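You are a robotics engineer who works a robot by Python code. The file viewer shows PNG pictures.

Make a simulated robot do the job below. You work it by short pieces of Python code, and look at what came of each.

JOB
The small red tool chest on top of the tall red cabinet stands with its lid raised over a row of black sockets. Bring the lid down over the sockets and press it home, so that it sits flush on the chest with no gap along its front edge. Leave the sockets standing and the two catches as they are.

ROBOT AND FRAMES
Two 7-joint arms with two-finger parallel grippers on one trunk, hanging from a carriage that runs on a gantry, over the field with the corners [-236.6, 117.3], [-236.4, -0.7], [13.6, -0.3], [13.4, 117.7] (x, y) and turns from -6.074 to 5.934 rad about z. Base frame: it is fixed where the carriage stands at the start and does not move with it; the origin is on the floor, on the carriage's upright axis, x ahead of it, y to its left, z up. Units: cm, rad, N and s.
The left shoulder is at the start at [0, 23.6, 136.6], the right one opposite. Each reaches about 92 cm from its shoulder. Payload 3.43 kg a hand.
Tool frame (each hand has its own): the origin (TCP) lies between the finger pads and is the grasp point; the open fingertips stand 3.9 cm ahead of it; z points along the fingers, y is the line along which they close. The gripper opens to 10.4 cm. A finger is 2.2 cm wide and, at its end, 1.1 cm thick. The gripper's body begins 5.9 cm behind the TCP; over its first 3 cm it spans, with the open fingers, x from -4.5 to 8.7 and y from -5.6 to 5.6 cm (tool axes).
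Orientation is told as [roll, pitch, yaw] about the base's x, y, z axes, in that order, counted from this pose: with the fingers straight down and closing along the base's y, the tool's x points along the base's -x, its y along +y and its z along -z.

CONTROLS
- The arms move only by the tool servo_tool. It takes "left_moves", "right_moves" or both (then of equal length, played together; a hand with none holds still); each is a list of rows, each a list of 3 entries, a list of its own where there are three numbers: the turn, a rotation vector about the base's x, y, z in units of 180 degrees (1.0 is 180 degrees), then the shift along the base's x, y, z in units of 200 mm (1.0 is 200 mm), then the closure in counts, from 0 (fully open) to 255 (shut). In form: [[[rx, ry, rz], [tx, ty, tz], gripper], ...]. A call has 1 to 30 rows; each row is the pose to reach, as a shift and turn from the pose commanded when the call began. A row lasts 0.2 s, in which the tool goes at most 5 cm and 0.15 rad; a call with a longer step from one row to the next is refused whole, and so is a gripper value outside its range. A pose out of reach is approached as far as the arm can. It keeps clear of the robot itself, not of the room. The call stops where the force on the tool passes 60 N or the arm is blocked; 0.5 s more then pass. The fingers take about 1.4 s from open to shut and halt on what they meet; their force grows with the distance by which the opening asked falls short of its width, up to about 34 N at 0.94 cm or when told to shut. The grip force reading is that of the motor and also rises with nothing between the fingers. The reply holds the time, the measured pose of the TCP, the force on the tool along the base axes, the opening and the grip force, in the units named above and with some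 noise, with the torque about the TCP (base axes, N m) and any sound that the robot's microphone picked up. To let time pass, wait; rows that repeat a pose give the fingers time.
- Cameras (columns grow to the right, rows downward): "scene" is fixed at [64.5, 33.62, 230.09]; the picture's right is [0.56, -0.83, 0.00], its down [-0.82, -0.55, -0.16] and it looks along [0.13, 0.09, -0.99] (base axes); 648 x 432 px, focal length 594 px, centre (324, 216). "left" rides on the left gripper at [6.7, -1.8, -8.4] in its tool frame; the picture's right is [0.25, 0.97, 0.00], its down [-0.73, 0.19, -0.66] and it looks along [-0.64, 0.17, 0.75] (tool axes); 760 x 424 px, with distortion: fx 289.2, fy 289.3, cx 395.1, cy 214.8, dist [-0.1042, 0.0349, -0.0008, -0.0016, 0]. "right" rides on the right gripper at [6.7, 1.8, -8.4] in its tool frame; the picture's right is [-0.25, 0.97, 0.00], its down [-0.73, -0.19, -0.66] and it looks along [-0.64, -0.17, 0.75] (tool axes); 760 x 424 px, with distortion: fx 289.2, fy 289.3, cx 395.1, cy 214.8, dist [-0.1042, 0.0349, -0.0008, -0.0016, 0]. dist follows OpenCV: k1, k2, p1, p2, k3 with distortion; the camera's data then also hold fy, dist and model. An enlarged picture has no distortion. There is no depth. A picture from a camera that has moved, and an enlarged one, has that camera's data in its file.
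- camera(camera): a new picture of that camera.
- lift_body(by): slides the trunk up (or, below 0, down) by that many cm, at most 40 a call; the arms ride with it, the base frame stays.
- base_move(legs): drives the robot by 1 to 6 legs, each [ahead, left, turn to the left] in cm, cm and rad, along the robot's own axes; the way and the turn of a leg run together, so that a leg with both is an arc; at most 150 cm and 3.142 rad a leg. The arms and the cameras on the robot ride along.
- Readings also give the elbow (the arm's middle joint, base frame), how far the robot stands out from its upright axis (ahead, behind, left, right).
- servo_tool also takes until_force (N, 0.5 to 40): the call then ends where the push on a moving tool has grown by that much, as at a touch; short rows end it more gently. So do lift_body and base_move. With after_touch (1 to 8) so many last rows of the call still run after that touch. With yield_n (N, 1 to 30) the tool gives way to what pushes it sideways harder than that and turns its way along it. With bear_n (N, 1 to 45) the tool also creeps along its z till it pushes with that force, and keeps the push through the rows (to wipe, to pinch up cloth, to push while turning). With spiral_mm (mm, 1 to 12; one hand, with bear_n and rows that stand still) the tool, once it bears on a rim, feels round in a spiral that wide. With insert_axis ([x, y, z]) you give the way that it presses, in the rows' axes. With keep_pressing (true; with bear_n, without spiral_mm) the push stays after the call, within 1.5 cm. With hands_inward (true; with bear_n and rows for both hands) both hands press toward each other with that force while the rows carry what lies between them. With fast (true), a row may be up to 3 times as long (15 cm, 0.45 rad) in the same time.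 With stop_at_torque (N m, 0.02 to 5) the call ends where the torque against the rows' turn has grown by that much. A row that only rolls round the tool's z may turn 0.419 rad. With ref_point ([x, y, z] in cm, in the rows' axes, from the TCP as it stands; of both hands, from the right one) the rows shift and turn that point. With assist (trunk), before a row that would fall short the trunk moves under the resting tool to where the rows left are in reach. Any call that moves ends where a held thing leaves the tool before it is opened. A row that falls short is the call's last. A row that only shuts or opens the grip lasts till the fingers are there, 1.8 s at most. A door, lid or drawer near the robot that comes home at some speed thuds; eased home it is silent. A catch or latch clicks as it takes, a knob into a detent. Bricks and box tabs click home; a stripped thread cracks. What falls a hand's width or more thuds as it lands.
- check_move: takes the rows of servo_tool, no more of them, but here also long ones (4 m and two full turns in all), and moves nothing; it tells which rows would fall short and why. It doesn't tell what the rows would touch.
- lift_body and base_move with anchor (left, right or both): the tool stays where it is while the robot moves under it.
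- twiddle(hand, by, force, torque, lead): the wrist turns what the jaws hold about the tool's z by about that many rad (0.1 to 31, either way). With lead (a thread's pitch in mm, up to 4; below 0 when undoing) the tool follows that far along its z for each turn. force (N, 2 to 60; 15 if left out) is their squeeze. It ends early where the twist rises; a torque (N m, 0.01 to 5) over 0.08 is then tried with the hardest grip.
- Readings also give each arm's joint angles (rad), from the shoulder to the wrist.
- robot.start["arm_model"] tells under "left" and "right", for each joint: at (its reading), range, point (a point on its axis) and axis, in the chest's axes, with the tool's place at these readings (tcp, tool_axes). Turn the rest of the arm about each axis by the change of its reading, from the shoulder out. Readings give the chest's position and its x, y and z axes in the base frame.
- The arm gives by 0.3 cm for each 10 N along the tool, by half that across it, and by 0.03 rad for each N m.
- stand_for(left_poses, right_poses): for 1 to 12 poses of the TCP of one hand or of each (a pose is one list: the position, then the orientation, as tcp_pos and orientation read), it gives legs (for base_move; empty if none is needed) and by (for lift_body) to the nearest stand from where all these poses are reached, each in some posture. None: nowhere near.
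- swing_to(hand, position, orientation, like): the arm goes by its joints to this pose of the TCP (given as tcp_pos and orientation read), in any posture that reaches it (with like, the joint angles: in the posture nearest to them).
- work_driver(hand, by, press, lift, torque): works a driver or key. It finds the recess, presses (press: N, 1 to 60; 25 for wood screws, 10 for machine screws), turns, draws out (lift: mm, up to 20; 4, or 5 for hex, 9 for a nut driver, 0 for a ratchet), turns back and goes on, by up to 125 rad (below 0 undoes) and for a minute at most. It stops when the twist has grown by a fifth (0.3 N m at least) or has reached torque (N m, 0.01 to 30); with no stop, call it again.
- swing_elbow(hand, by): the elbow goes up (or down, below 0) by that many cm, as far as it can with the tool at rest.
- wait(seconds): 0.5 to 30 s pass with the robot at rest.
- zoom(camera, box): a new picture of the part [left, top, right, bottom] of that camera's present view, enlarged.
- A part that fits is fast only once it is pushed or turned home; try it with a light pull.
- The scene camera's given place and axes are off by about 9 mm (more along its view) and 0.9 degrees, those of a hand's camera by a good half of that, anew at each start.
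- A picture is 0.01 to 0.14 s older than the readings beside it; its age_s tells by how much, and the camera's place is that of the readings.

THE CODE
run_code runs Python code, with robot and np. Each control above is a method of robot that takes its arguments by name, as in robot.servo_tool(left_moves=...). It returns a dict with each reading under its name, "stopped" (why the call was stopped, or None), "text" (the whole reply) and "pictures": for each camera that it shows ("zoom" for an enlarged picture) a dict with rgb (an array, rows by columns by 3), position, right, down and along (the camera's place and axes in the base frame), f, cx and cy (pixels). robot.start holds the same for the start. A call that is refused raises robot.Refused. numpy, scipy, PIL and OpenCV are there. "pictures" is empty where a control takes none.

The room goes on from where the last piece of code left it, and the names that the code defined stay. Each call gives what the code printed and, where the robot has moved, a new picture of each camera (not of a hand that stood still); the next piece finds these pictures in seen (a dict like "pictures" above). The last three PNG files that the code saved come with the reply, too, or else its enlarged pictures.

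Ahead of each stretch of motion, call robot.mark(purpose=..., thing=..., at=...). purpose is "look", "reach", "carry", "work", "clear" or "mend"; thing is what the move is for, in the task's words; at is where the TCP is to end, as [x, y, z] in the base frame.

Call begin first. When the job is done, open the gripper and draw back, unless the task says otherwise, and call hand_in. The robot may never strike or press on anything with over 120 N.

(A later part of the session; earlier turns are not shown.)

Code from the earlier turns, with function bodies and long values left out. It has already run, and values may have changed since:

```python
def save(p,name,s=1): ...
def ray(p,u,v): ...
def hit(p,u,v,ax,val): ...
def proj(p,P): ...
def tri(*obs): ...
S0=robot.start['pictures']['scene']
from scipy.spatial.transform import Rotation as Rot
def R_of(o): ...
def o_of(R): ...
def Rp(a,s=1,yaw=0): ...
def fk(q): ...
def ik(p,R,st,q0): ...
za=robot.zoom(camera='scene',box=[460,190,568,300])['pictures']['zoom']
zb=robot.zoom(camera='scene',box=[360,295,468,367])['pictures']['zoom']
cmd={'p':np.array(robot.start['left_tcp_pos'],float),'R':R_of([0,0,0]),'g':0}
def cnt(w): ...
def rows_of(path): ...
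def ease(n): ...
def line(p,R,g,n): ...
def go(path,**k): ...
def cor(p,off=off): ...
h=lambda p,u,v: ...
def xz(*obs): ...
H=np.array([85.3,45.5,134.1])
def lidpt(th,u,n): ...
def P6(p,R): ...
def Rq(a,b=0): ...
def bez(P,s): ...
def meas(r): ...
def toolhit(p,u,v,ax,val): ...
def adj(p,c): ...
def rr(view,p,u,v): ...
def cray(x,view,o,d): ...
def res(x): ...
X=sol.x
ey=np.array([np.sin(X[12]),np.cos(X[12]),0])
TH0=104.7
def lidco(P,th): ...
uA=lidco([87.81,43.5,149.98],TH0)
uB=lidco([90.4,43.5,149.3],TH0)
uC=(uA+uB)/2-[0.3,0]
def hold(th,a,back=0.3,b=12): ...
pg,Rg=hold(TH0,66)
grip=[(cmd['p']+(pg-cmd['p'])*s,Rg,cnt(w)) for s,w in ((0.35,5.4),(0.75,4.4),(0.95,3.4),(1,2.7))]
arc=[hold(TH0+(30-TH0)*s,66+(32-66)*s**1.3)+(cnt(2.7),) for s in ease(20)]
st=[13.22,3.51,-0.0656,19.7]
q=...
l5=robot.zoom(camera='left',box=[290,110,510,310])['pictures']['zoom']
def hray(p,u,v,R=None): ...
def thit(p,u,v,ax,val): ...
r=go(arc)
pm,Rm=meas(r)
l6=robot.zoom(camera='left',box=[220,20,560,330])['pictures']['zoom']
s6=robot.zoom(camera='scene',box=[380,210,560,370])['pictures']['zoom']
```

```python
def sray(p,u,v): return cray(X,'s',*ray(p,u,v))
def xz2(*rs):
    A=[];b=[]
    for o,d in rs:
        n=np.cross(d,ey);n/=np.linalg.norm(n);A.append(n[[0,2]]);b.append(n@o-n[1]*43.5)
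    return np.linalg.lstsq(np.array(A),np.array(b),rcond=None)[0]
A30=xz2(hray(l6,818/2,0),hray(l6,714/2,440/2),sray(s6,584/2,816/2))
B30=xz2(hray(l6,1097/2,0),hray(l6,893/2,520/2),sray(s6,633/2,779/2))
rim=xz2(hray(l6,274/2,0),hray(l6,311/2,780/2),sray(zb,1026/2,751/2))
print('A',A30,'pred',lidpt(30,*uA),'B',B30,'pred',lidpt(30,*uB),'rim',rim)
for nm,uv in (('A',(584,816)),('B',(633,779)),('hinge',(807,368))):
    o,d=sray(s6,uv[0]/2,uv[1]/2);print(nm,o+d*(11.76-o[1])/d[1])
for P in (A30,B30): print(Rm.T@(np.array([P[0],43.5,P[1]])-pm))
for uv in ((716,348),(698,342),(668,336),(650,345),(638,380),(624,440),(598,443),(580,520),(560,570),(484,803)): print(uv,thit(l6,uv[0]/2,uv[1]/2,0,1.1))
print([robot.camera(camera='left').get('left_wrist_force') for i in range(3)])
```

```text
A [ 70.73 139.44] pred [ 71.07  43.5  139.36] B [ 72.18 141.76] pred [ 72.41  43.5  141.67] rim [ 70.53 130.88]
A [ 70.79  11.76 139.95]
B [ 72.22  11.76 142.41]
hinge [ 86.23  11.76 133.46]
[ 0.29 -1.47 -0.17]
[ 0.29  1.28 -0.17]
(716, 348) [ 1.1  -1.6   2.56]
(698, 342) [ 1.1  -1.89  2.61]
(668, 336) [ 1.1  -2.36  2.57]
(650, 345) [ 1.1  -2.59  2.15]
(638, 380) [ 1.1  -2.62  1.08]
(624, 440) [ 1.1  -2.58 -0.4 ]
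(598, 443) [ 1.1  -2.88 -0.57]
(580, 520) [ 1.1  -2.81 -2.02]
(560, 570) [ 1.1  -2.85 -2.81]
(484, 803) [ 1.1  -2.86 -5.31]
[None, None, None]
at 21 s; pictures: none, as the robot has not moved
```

```python
from scipy.interpolate import PchipInterpolator
def ztip(w): return 1.7+0.21*w
def tips(p,R,w): return p+R@[0,-w/2,ztip(w)],p+R@[0,w/2,ztip(w)]
T0,U0=tips(cmd['p'],cmd['R'],2.92);print(T0,U0)
K=[0,1,5,8,11,13,15]
f=PchipInterpolator(K,[[T0[0],T0[2],32],[T0[0]-.15,T0[2]-.35,32.5],[71.7,135,38],[71.05,133.0,41],[70.45,131.85,42],[70.08,131.3,42],[69.4,131.15,42]])
path=[]
for i in range(1,16):
    x,z,a=f(i);R=Rq(a,12);wc=min(5,2.9+0.45*i);w=np.clip(2.9+0.45*(i-1),2.9,5)
    path.append((np.array([x,T0[1],z])-R@[0,-w/2,ztip(w)],R,cnt(wc)))
c=robot.check_move(left_moves=rows_of(path))['text'];print(c)
if 'every row' in c:
    robot.mark(purpose='work',thing='lid of the small red tool chest',at=path[-1][0].round(1).tolist())
    r=go(path);pm,Rm=meas(r);print(tips(pm,Rm,r['left_width']))
    l7=robot.zoom(camera='left',box=[220,20,560,330])['pictures']['zoom'];save(l7,'a.png',2)
    s7=robot.zoom(camera='scene',box=[380,210,560,370])['pictures']['zoom'];save(s7,'b.png',2)
    r7=robot.zoom(camera='right',box=[640,200,760,380])['pictures']['zoom'];save(r7,'c.png',2)
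```

```text
[ 72.89  43.92 138.08] [ 74.44  43.92 140.56]
every row is in reach
t: 24.6
left_tcp_pos: [69.03, 43.34, 134.98]
left_orientation: [0.853, 0.141, -1.413]
left_wrist_force: [-0.4, 1.1, -0.1]
left_torque: [-0.01, -0.02, 0.0]
left_width: 5.09
left_grip_force: 0.1
left_joint angles: [0.361, -0.099, 0.574, 1.798, 2.641, 1.691, 0.86]
left_elbow: [23.55, 29.97, 127.74]
right_tcp_pos: [53.64, 3.22, 134.99]
right_orientation: [0.0, -0.001, -0.067]
right_wrist_force: [0.4, 0.0, 0.0]
right_torque: [0.01, -0.01, 0.0]
right_width: 10.39
right_grip_force: 0.0
right_joint angles: [-0.574, -0.23, 1.665, 0.623, 1.854, 2.852, 2.428]
right_elbow: [23.13, -13.76, 142.02]
left joints allow a turn about the tool's z of: [3.84, -2.094]
trunk travel left (down, up): [-57.6, 6.4]
robot x, y, heading: [13.54, 3.65, -0.068]
stands out: [57.8, 11.2, 50.0, 33.4]
chest position: [13.22, 3.51, 156.29]
chest axes: [[0.9978, -0.0657, 0.0], [0.0657, 0.9978, 0.0], [0.0, 0.0, 1.0]]
heard: thud
stops so far: 1
(array([ 69.35,  43.92, 131.28]), array([ 72.75,  43.92, 135.07]))
at 25 s; pictures: scene, left, a.png, b.png, c.png
```

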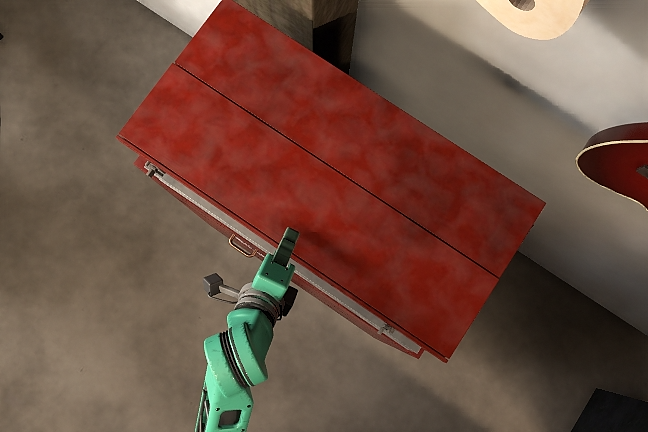

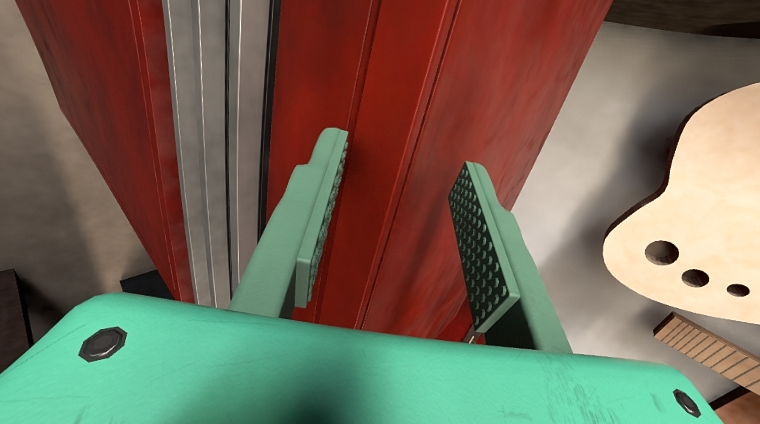

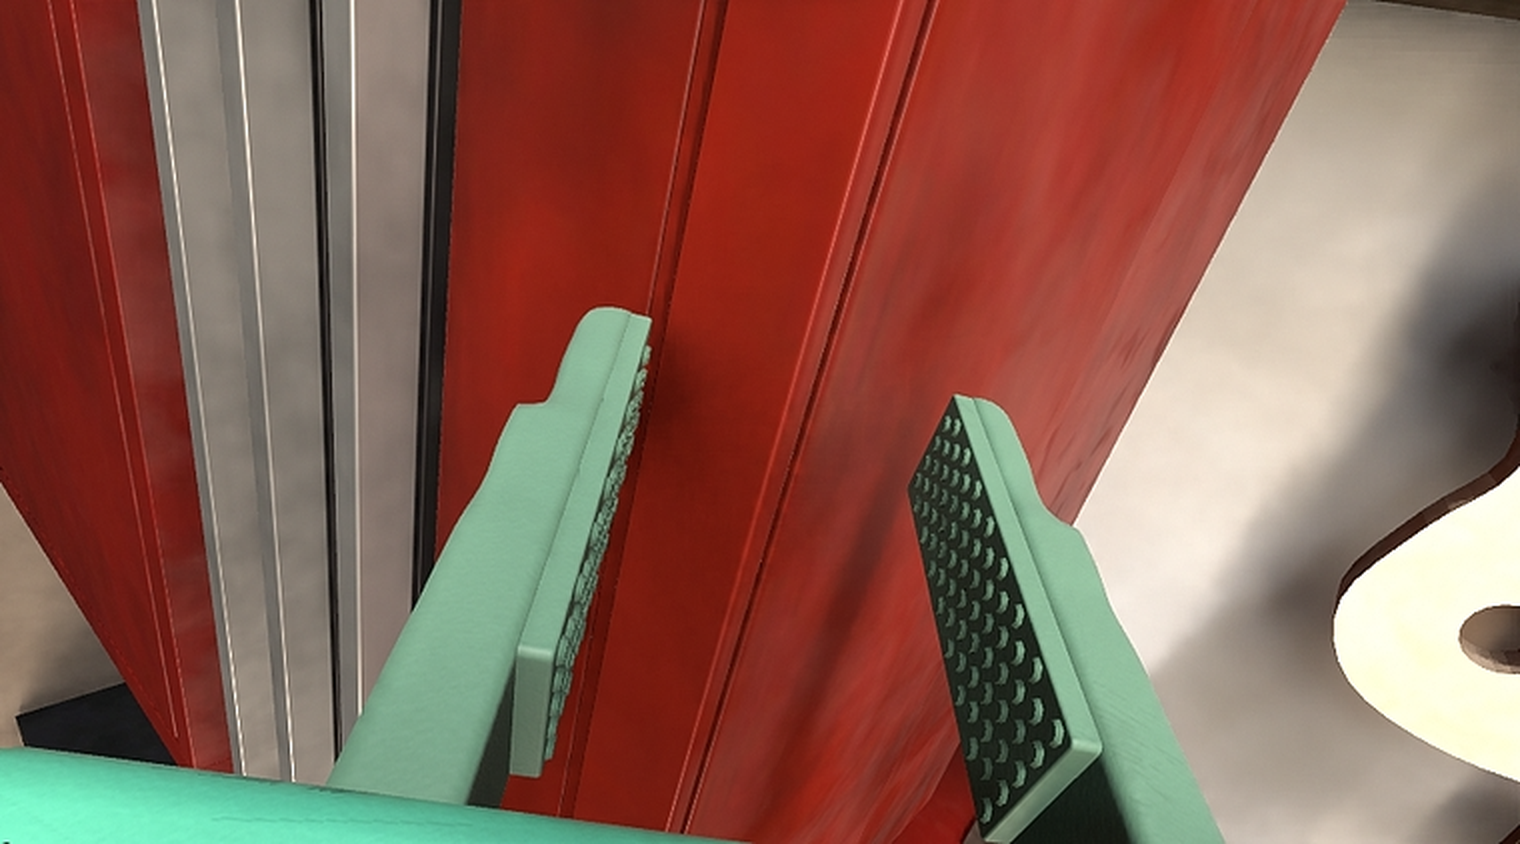

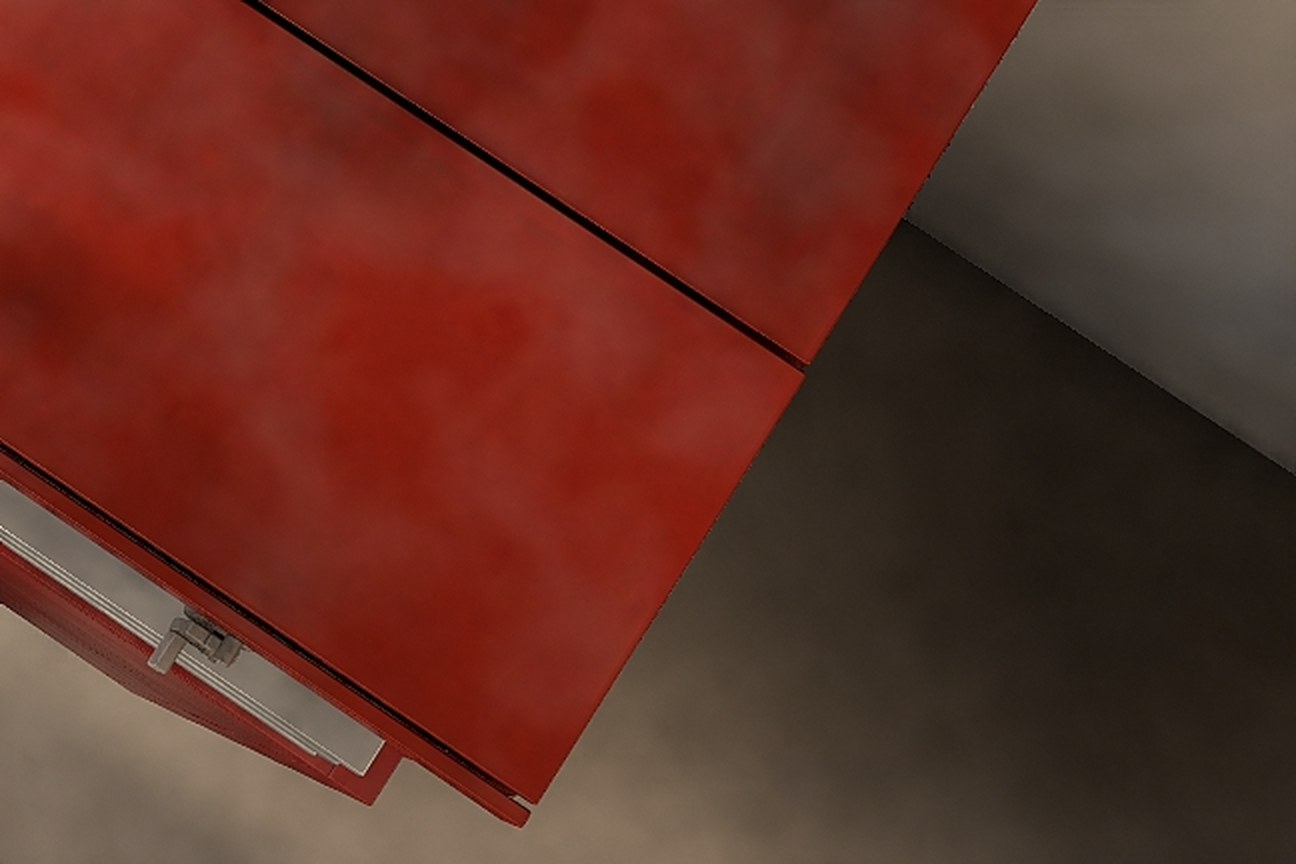

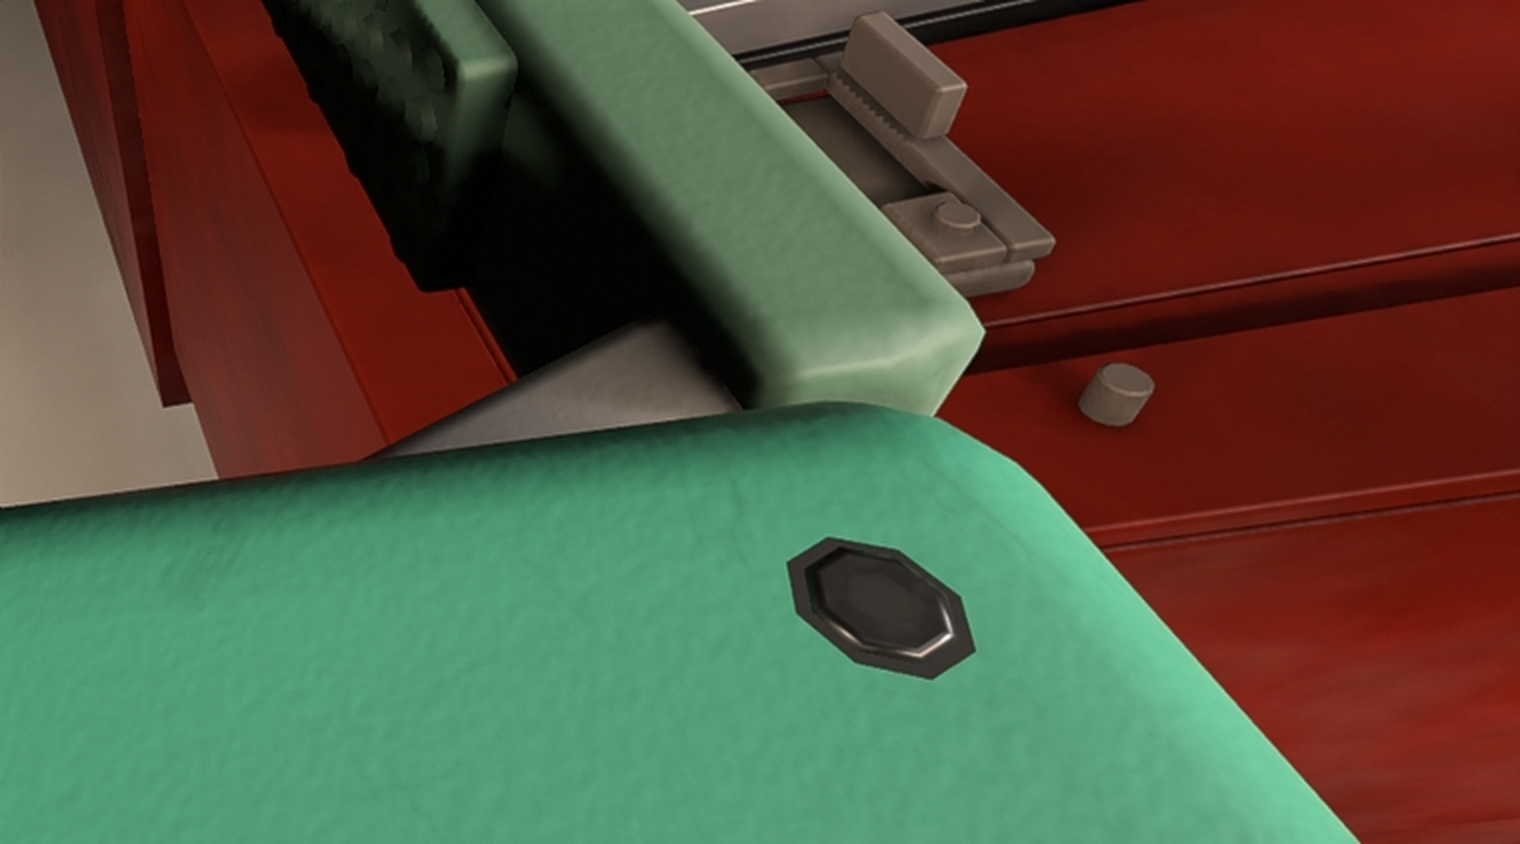

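```python
print('B before',xz2(hray(l7,903/2,0),hray(l7,667/2,830/2),sray(s7,521/2,827/2)))
path=[(cmd['p']+np.array([0,0,-d]),cmd['R'],cmd['g']) for d in (0.35,0.8,1.15,1.45,1.7,1.9,2.1,2.3,2.5)]
robot.mark(purpose='work',thing='lid of the small red tool chest',at=(cmd['p']+[0,0,-2]).round(1).tolist())
r=go(path,until_force=18);pm,Rm=meas(r);print(tips(pm,Rm,r['left_width']))
l8=robot.zoom(camera='left',box=[220,20,560,330])['pictures']['zoom'];save(l8,'a.png',2)
s8=robot.zoom(camera='scene',box=[380,210,560,370])['pictures']['zoom'];save(s8,'b.png',2)
r8=robot.zoom(camera='right',box=[640,200,760,380])['pictures']['zoom'];save(r8,'c.png',2)
```

```text
B before [ 69.73 133.98]
t: 27.0
left_tcp_pos: [68.97, 43.37, 134.12]
left_orientation: [0.897, 0.136, -1.411]
left_wrist_force: [-0.1, -0.3, 2.2]
left_torque: [0.0, -0.09, 0.02]
left_width: 5.09
left_grip_force: 0.8
left_joint angles: [0.365, -0.136, 0.545, 1.833, 2.693, 1.595, 0.899]
left_elbow: [21.89, 29.42, 127.04]
right_tcp_pos: [53.73, 3.26, 134.89]
right_orientation: [0.0, -0.001, -0.067]
right_wrist_force: [-0.3, -0.4, -0.1]
right_torque: [-0.02, 0.02, 0.02]
right_width: 10.39
right_grip_force: 0.1
right_joint angles: [-0.574, -0.229, 1.667, 0.621, 1.854, 2.854, 2.426]
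right_elbow: [23.13, -13.76, 142.02]
left joints allow a turn about the tool's z of: [3.84, -2.094]
trunk travel left (down, up): [-57.6, 6.4]
robot x, y, heading: [13.6, 3.33, -0.064]
stands out: [57.6, 11.2, 49.9, 33.4]
chest position: [13.38, 3.47, 156.33]
chest axes: [[0.9978, -0.0657, 0.0002], [0.0657, 0.9978, 0.0001], [-0.0002, -0.0001, 1.0]]
stops so far: 1
stopped in row 9 (left hand): the force on the tool changed by as much as was asked; the commanded pose now lies on the row's line, as far along as the tool got
(array([ 69.46,  43.96, 130.44]), array([ 72.68,  43.93, 134.38]))
at 27 s; pictures: scene, left, a.png, b.png, c.png
```

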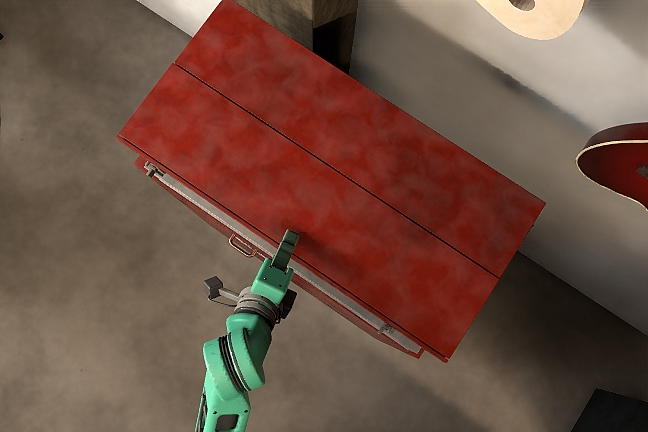

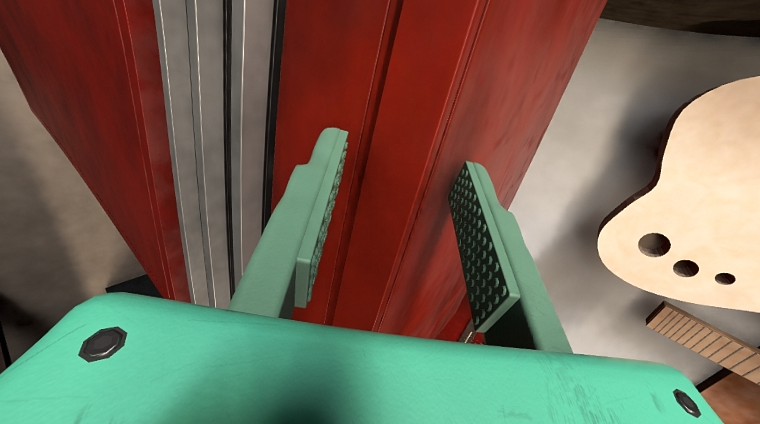

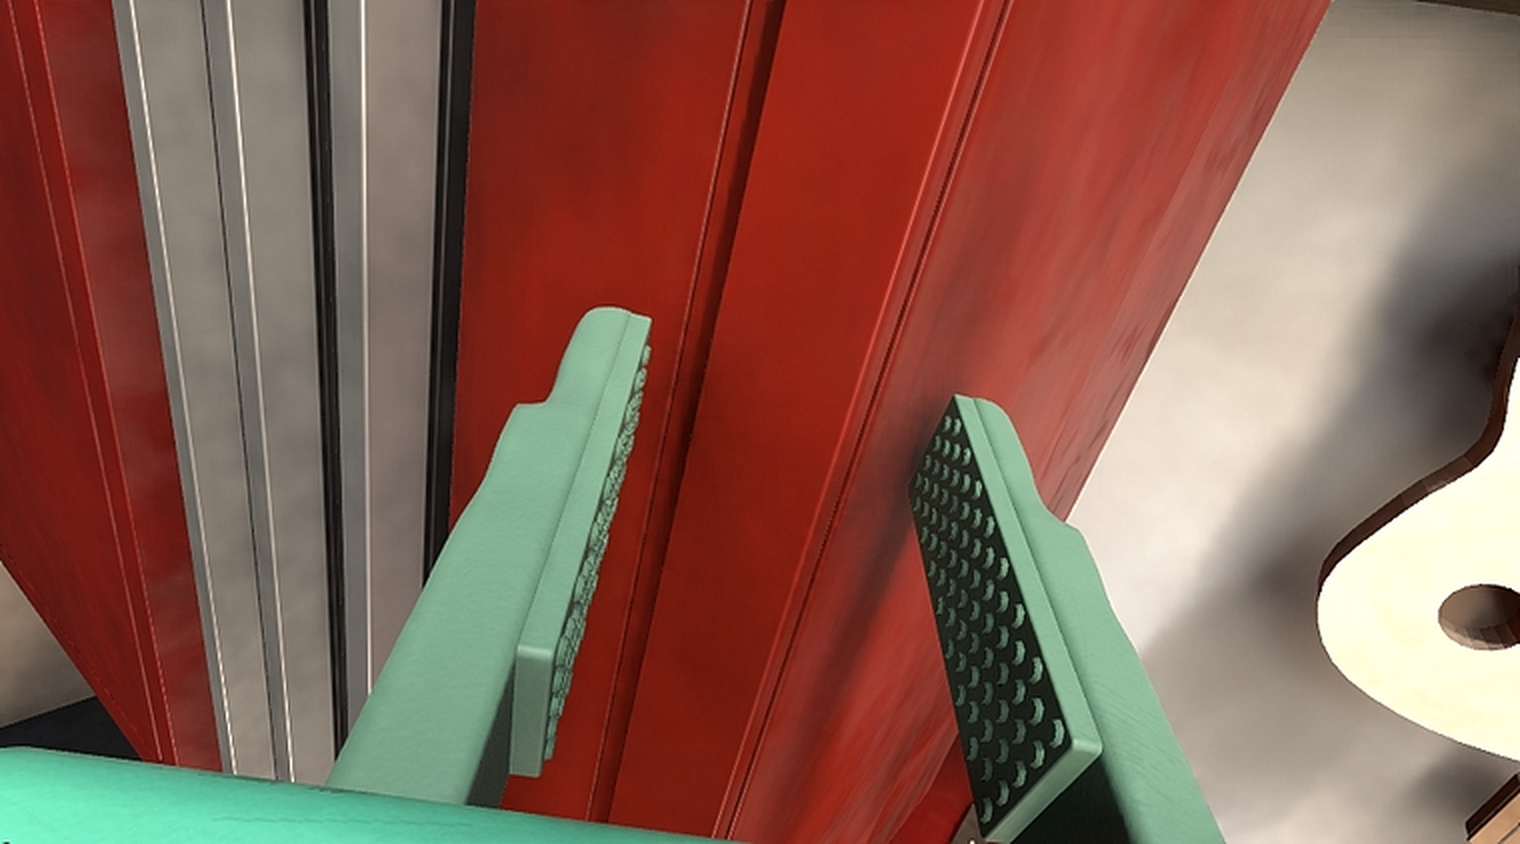

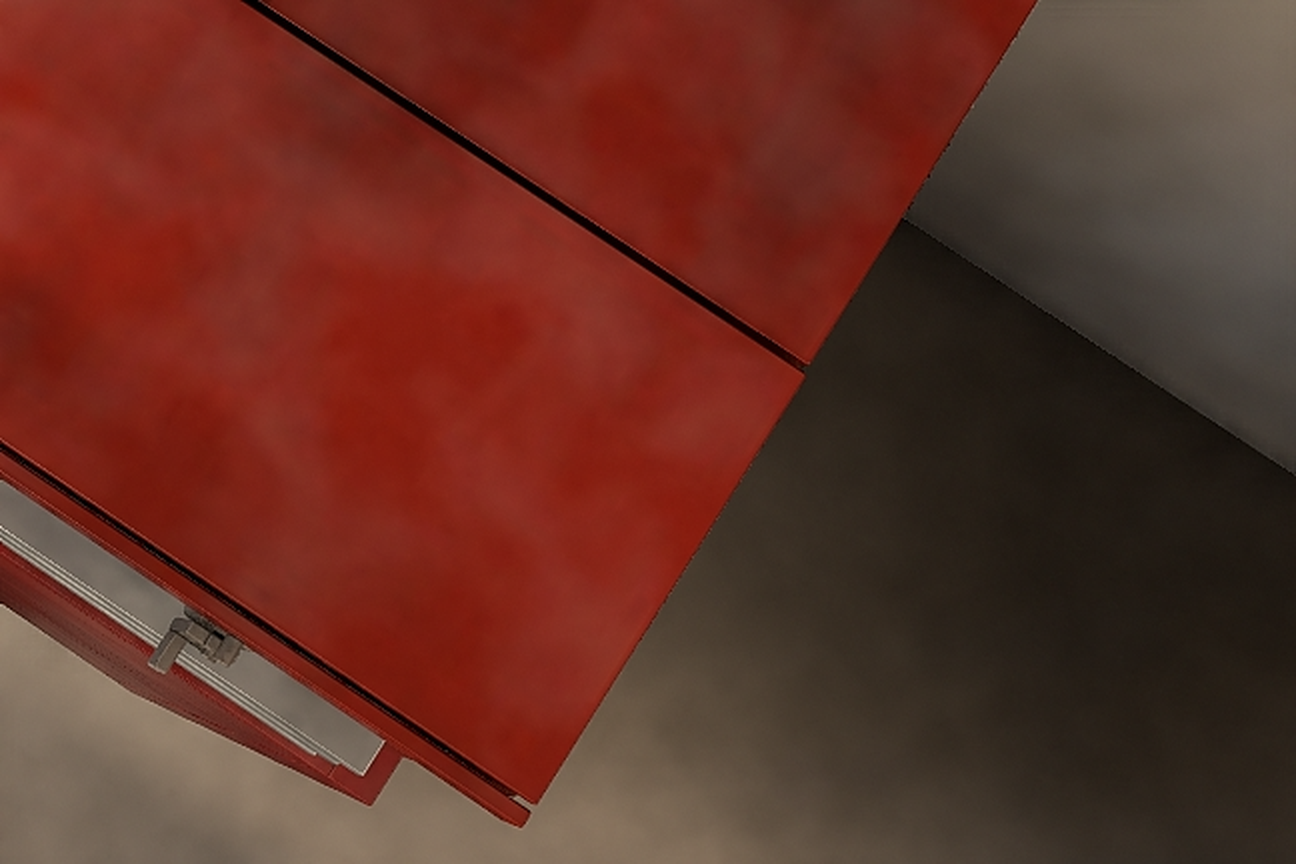

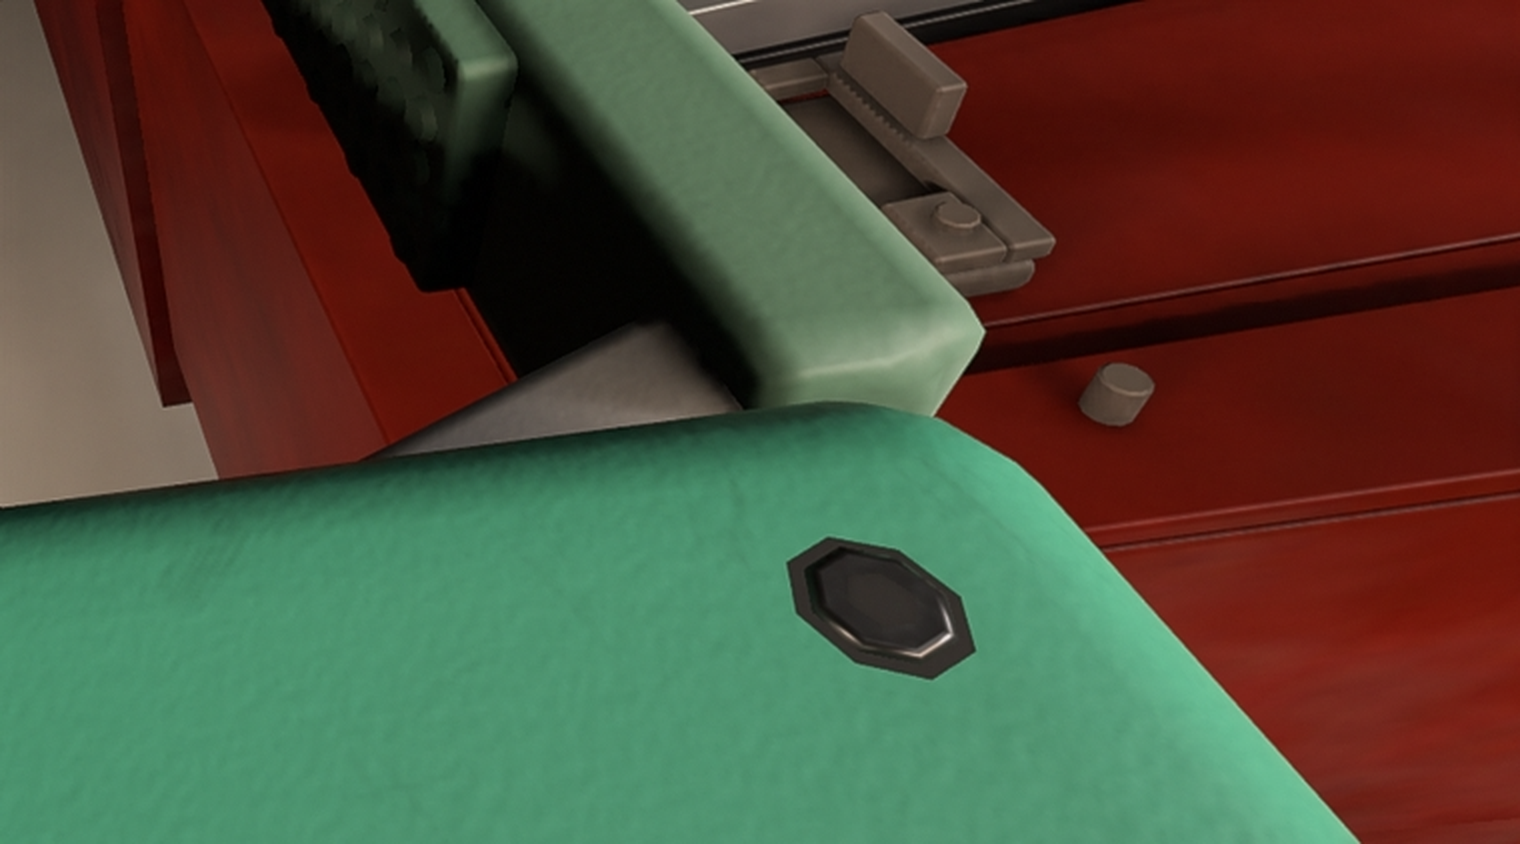

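```python
from scipy.ndimage import map_coordinates
def sproj(p,P):
    q=dict(p);Rc=Rot.from_rotvec(X[3:6]);q['position']=p['position']+X[:3]
    for k in ('right','down','along'): q[k]=Rc.apply(p[k])
    return proj(q,P)
def edge(p,a,b,half=9):
    im=np.asarray(p['rgb'],float);ch=im[...,1]
    a=np.array(a,float);b=np.array(b,float);t=(b-a)/np.linalg.norm(b-a);n=np.array([-t[1],t[0]]);out=[]
    s=np.arange(-half,half,0.1)
    for k in np.linspace(0,1,80):
        c=a+(b-a)*k;pts=c+s[:,None]*n
        if pts.min()<1 or pts[:,1].max()>im.shape[0]-2: continue
        v=np.stack([map_coordinates(im[...,j],[pts[:,1],pts[:,0]],order=3) for j in range(3)],1)
        g=np.linalg.norm(np.gradient(v,axis=0),axis=1);i=g.argmax();m=abs(s-s[i])<1.5
        out.append(c+n*(s[m]*g[m]**2).sum()/(g[m]**2).sum())
    return np.array(out)
sL=robot.zoom(camera='scene',box=[105,0,245,150])['pictures']['zoom'];save(sL,'a.png',2)
sR=robot.zoom(camera='scene',box=[425,195,560,370])['pictures']['zoom'];save(sR,'b.png',2)
def onz(p,uv,z):
    o,d=sray(p,*uv);return o+d*(z-o[2])/d[2]
yl=onz(S0,(175,63),133.8)[1];print('left y',yl)
for p,y in ((sL,yl),(sR,11.8)):
    sl_=[]
    for x0,x1 in ((71.2,85.2),(87,97)):
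        E=edge(p,sproj(p,[x0,y,133.8]),sproj(p,[x1,y,133.8]));W=np.array([onz(p,e,133.8) for e in E])
        c=np.polyfit(W[:,0],W[:,1],1)
        for _ in range(3):
            e=W[:,1]-np.polyval(c,W[:,0]);m=abs(e)<max(0.02,2*np.median(abs(e)));c=np.polyfit(W[m,0],W[m,1],1)
        sl_.append(c[0]);print('  slope',round(c[0],4),'y at hinge',round(np.polyval(c,86.2),3),'sd',e[m].std().round(3),m.sum())
    k=(y-33.0)/(231.2-133.8);print('tilt deg',np.degrees(-(sl_[0]-sl_[1])/k))
print('A',xz2(hray(l8,785/2,0),hray(l8,608/2,820/2),sray(s8,521/2,827/2)))
print('B',xz2(hray(l8,975/2,0),hray(l8,713/2,830/2),sray(s8,521/2,827/2)))
print('back edge',xz2(hray(l8,1332/2,0),hray(l8,1075/2,515/2),sray(za,902/2,103/2)))
l8b=robot.zoom(camera='left',box=[440,0,620,130])['pictures']['zoom'];save(l8b,'c.png',2)
```

```text
left y 77.76100598822458
  slope 0.0026 y at hinge 78.191 sd 0.005 77
  slope 0.0028 y at hinge 78.004 sd 0.005 80
tilt deg 0.017593505905425865
  slope 0.0073 y at hinge 11.801 sd 0.008 70
  slope 0.0049 y at hinge 11.873 sd 0.008 66
tilt deg 0.6305651373840752
A [ 69.85 131.21]
B [ 69.73 133.92]
back edge [101.18 133.69]
at 27 s; pictures: a.png, b.png, c.png
```

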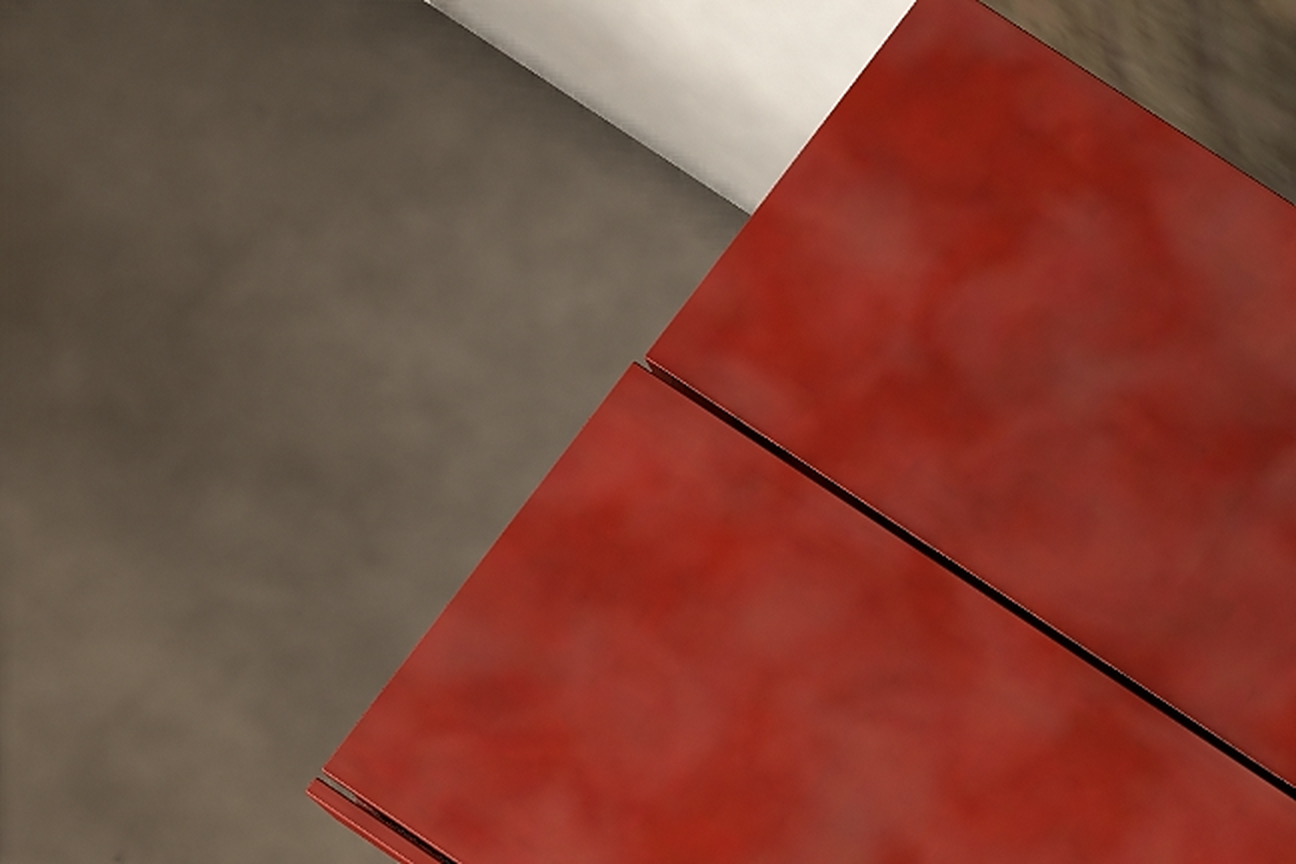

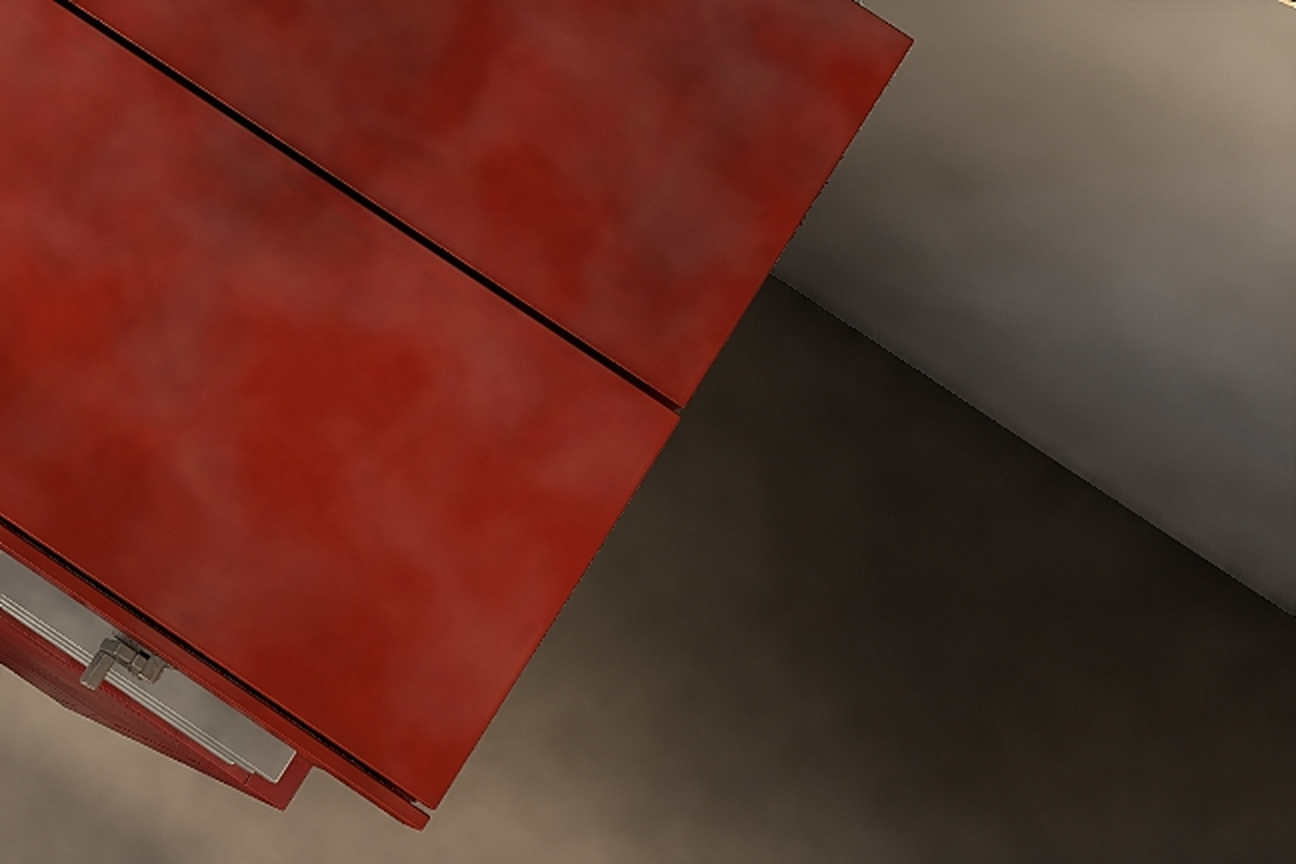

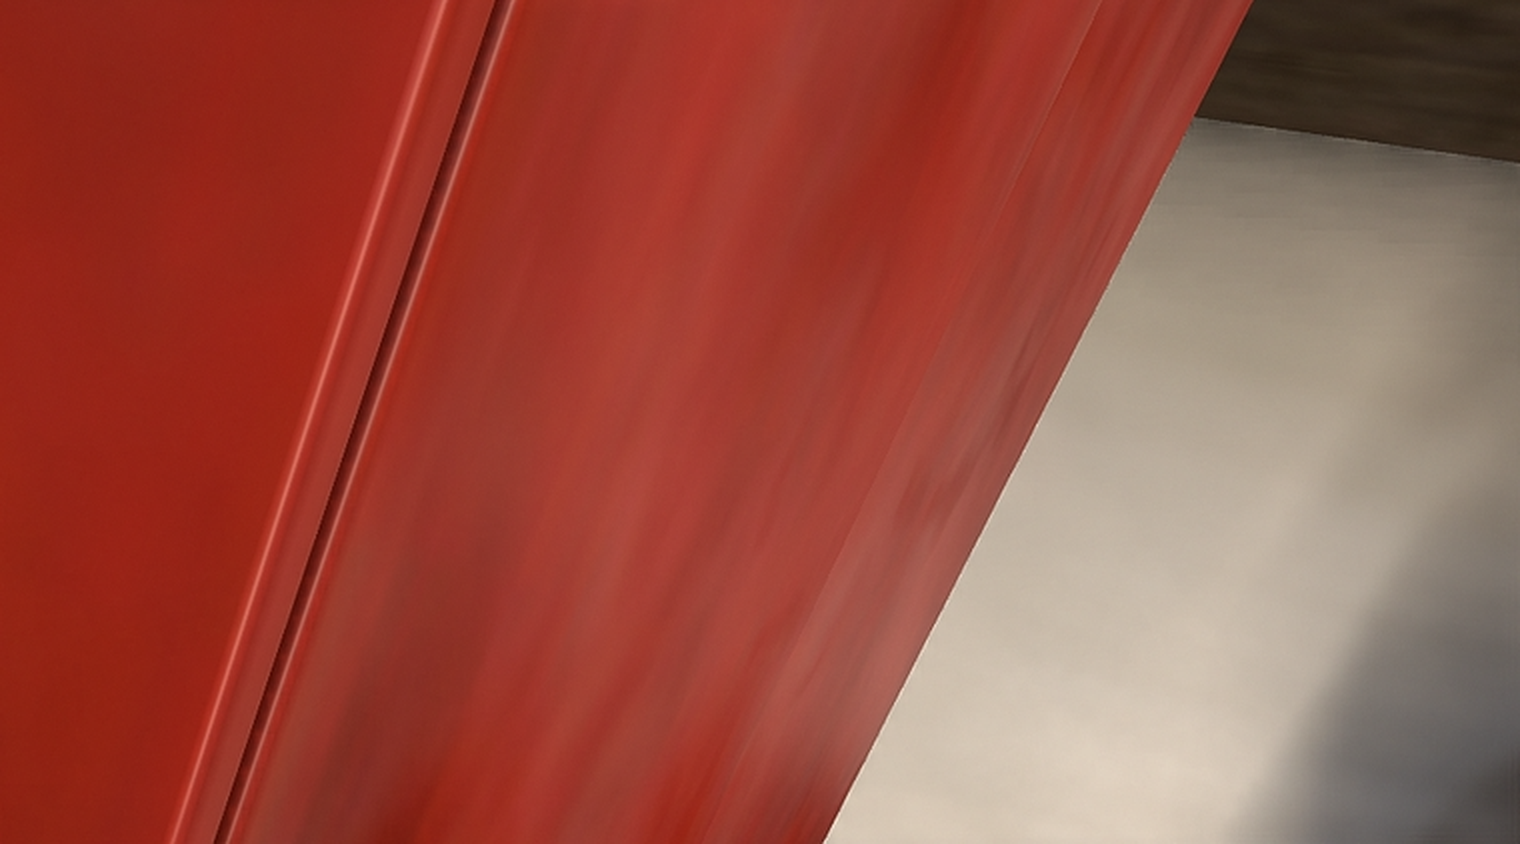

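```python
pe=cmd['p']+np.array([-10,-1.5,9])
path=[(p,R,int(cmd['g']*max(0,1-i/5))) for i,(p,R,g) in enumerate(line(pe,cmd['R'],0,7))]
c=robot.check_move(left_moves=rows_of(path))['text'];print(c)
if 'every row' in c:
    robot.mark(purpose='clear',thing='lid of the small red tool chest',at=pe.round(1).tolist())
    r=go(path)
    save(robot.zoom(camera='scene',box=[105,110,225,200])['pictures']['zoom'],'a.png')
    save(robot.zoom(camera='scene',box=[380,210,560,370])['pictures']['zoom'],'b.png',2)
    save(robot.zoom(camera='right',box=[640,200,760,380])['pictures']['zoom'],'c.png',2)
```

```text
every row is in reach
t: 29.0
left_tcp_pos: [58.94, 41.75, 142.81]
left_orientation: [0.888, 0.134, -1.411]
left_wrist_force: [1.0, -0.2, 0.1]
left_torque: [0.01, -0.03, -0.01]
left_width: 10.44
left_grip_force: 0.0
left_joint angles: [0.415, -0.323, 0.742, 2.108, 2.545, 1.997, 0.691]
left_elbow: [19.56, 28.51, 127.39]
right_tcp_pos: [53.71, 3.25, 134.88]
right_orientation: [0.0, -0.001, -0.067]
right_wrist_force: [0.3, 0.2, 0.5]
right_torque: [-0.04, 0.02, -0.02]
right_width: 10.39
right_grip_force: 0.1
right_joint angles: [-0.574, -0.229, 1.665, 0.621, 1.854, 2.854, 2.428]
right_elbow: [23.13, -13.76, 142.02]
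left joints allow a turn about the tool's z of: [3.84, -2.269]
trunk travel left (down, up): [-57.6, 6.4]
robot x, y, heading: [13.59, 3.33, -0.064]
stands out: [50.1, 13.1, 47.8, 33.4]
chest position: [13.36, 3.46, 156.36]
chest axes: [[0.9978, -0.0656, 0.0], [0.0656, 0.9978, 0.0], [0.0, 0.0, 1.0]]
stops so far: 1
at 29 s; pictures: scene, left, a.png, b.png, c.png
```

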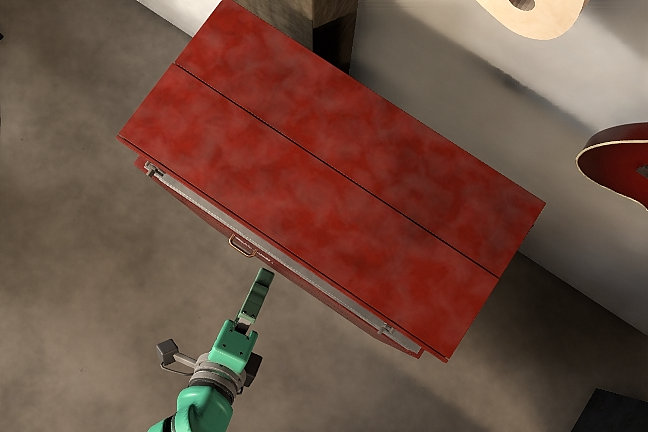

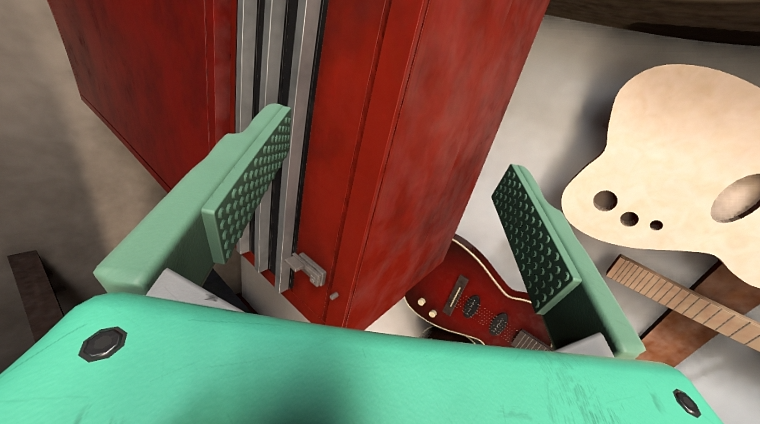

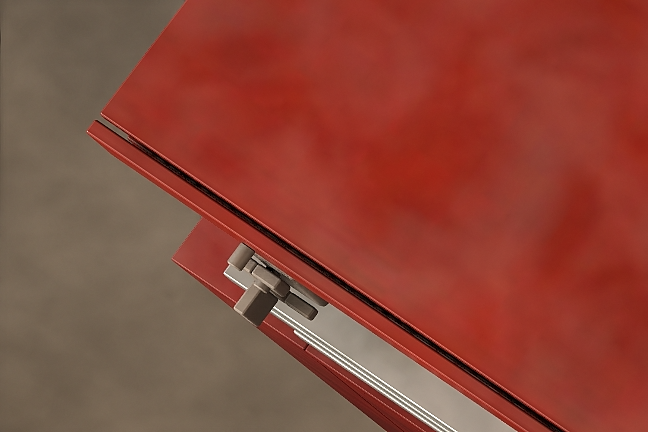

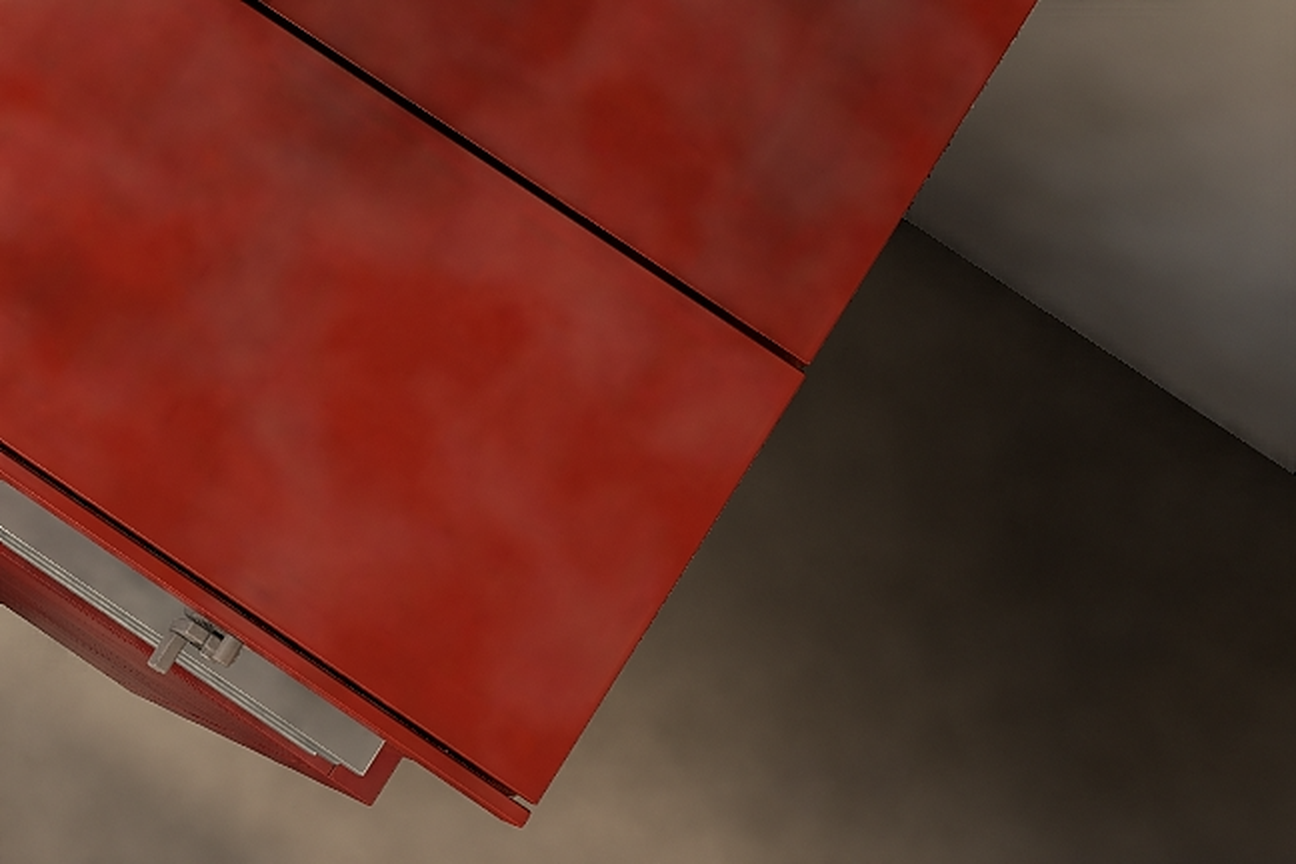

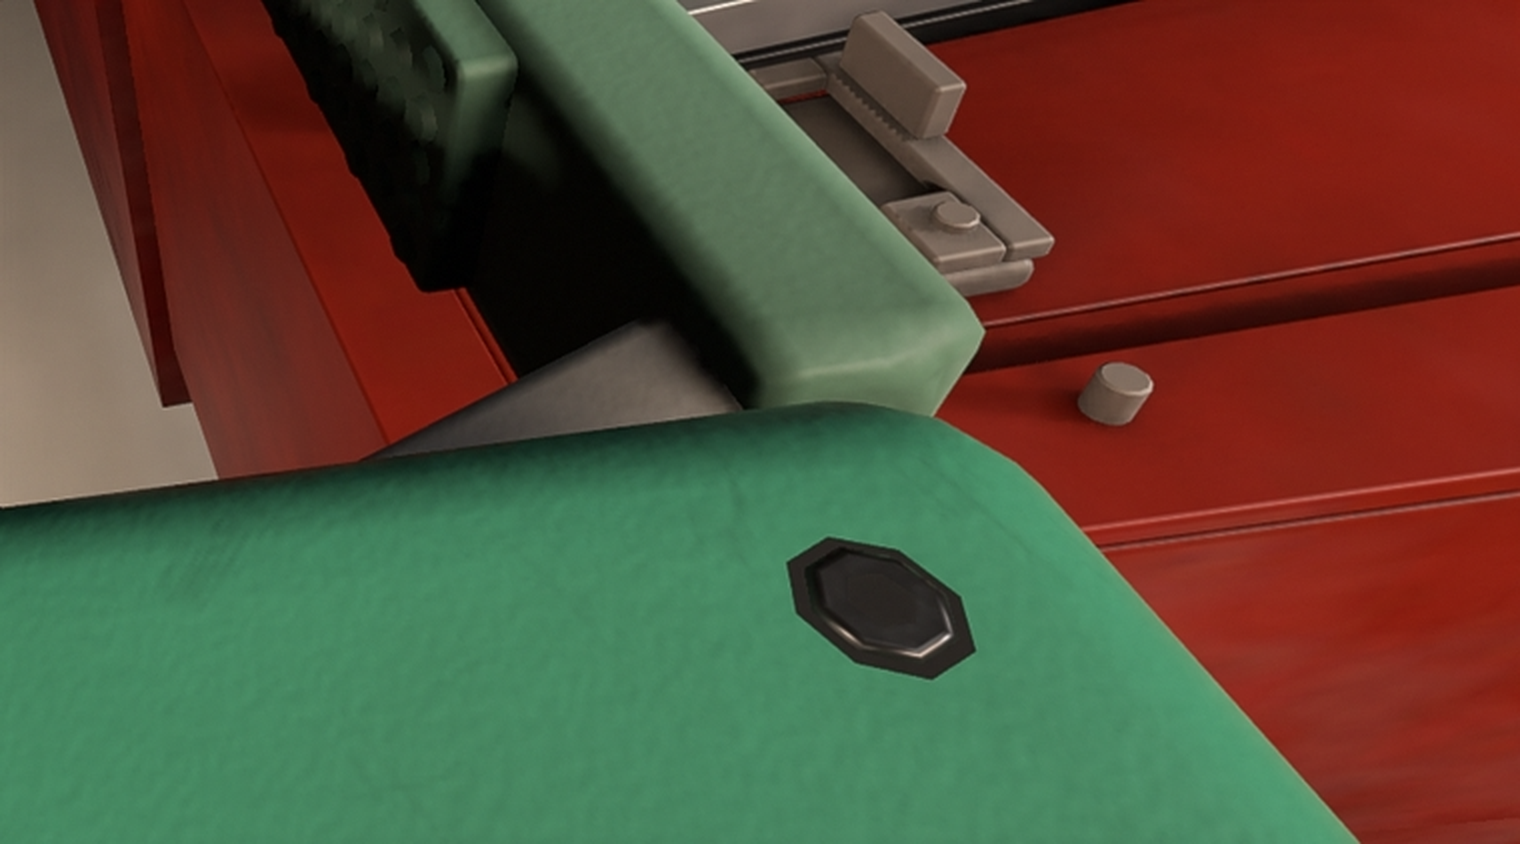

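Request:
hand_in()

```text
Handed in.
```

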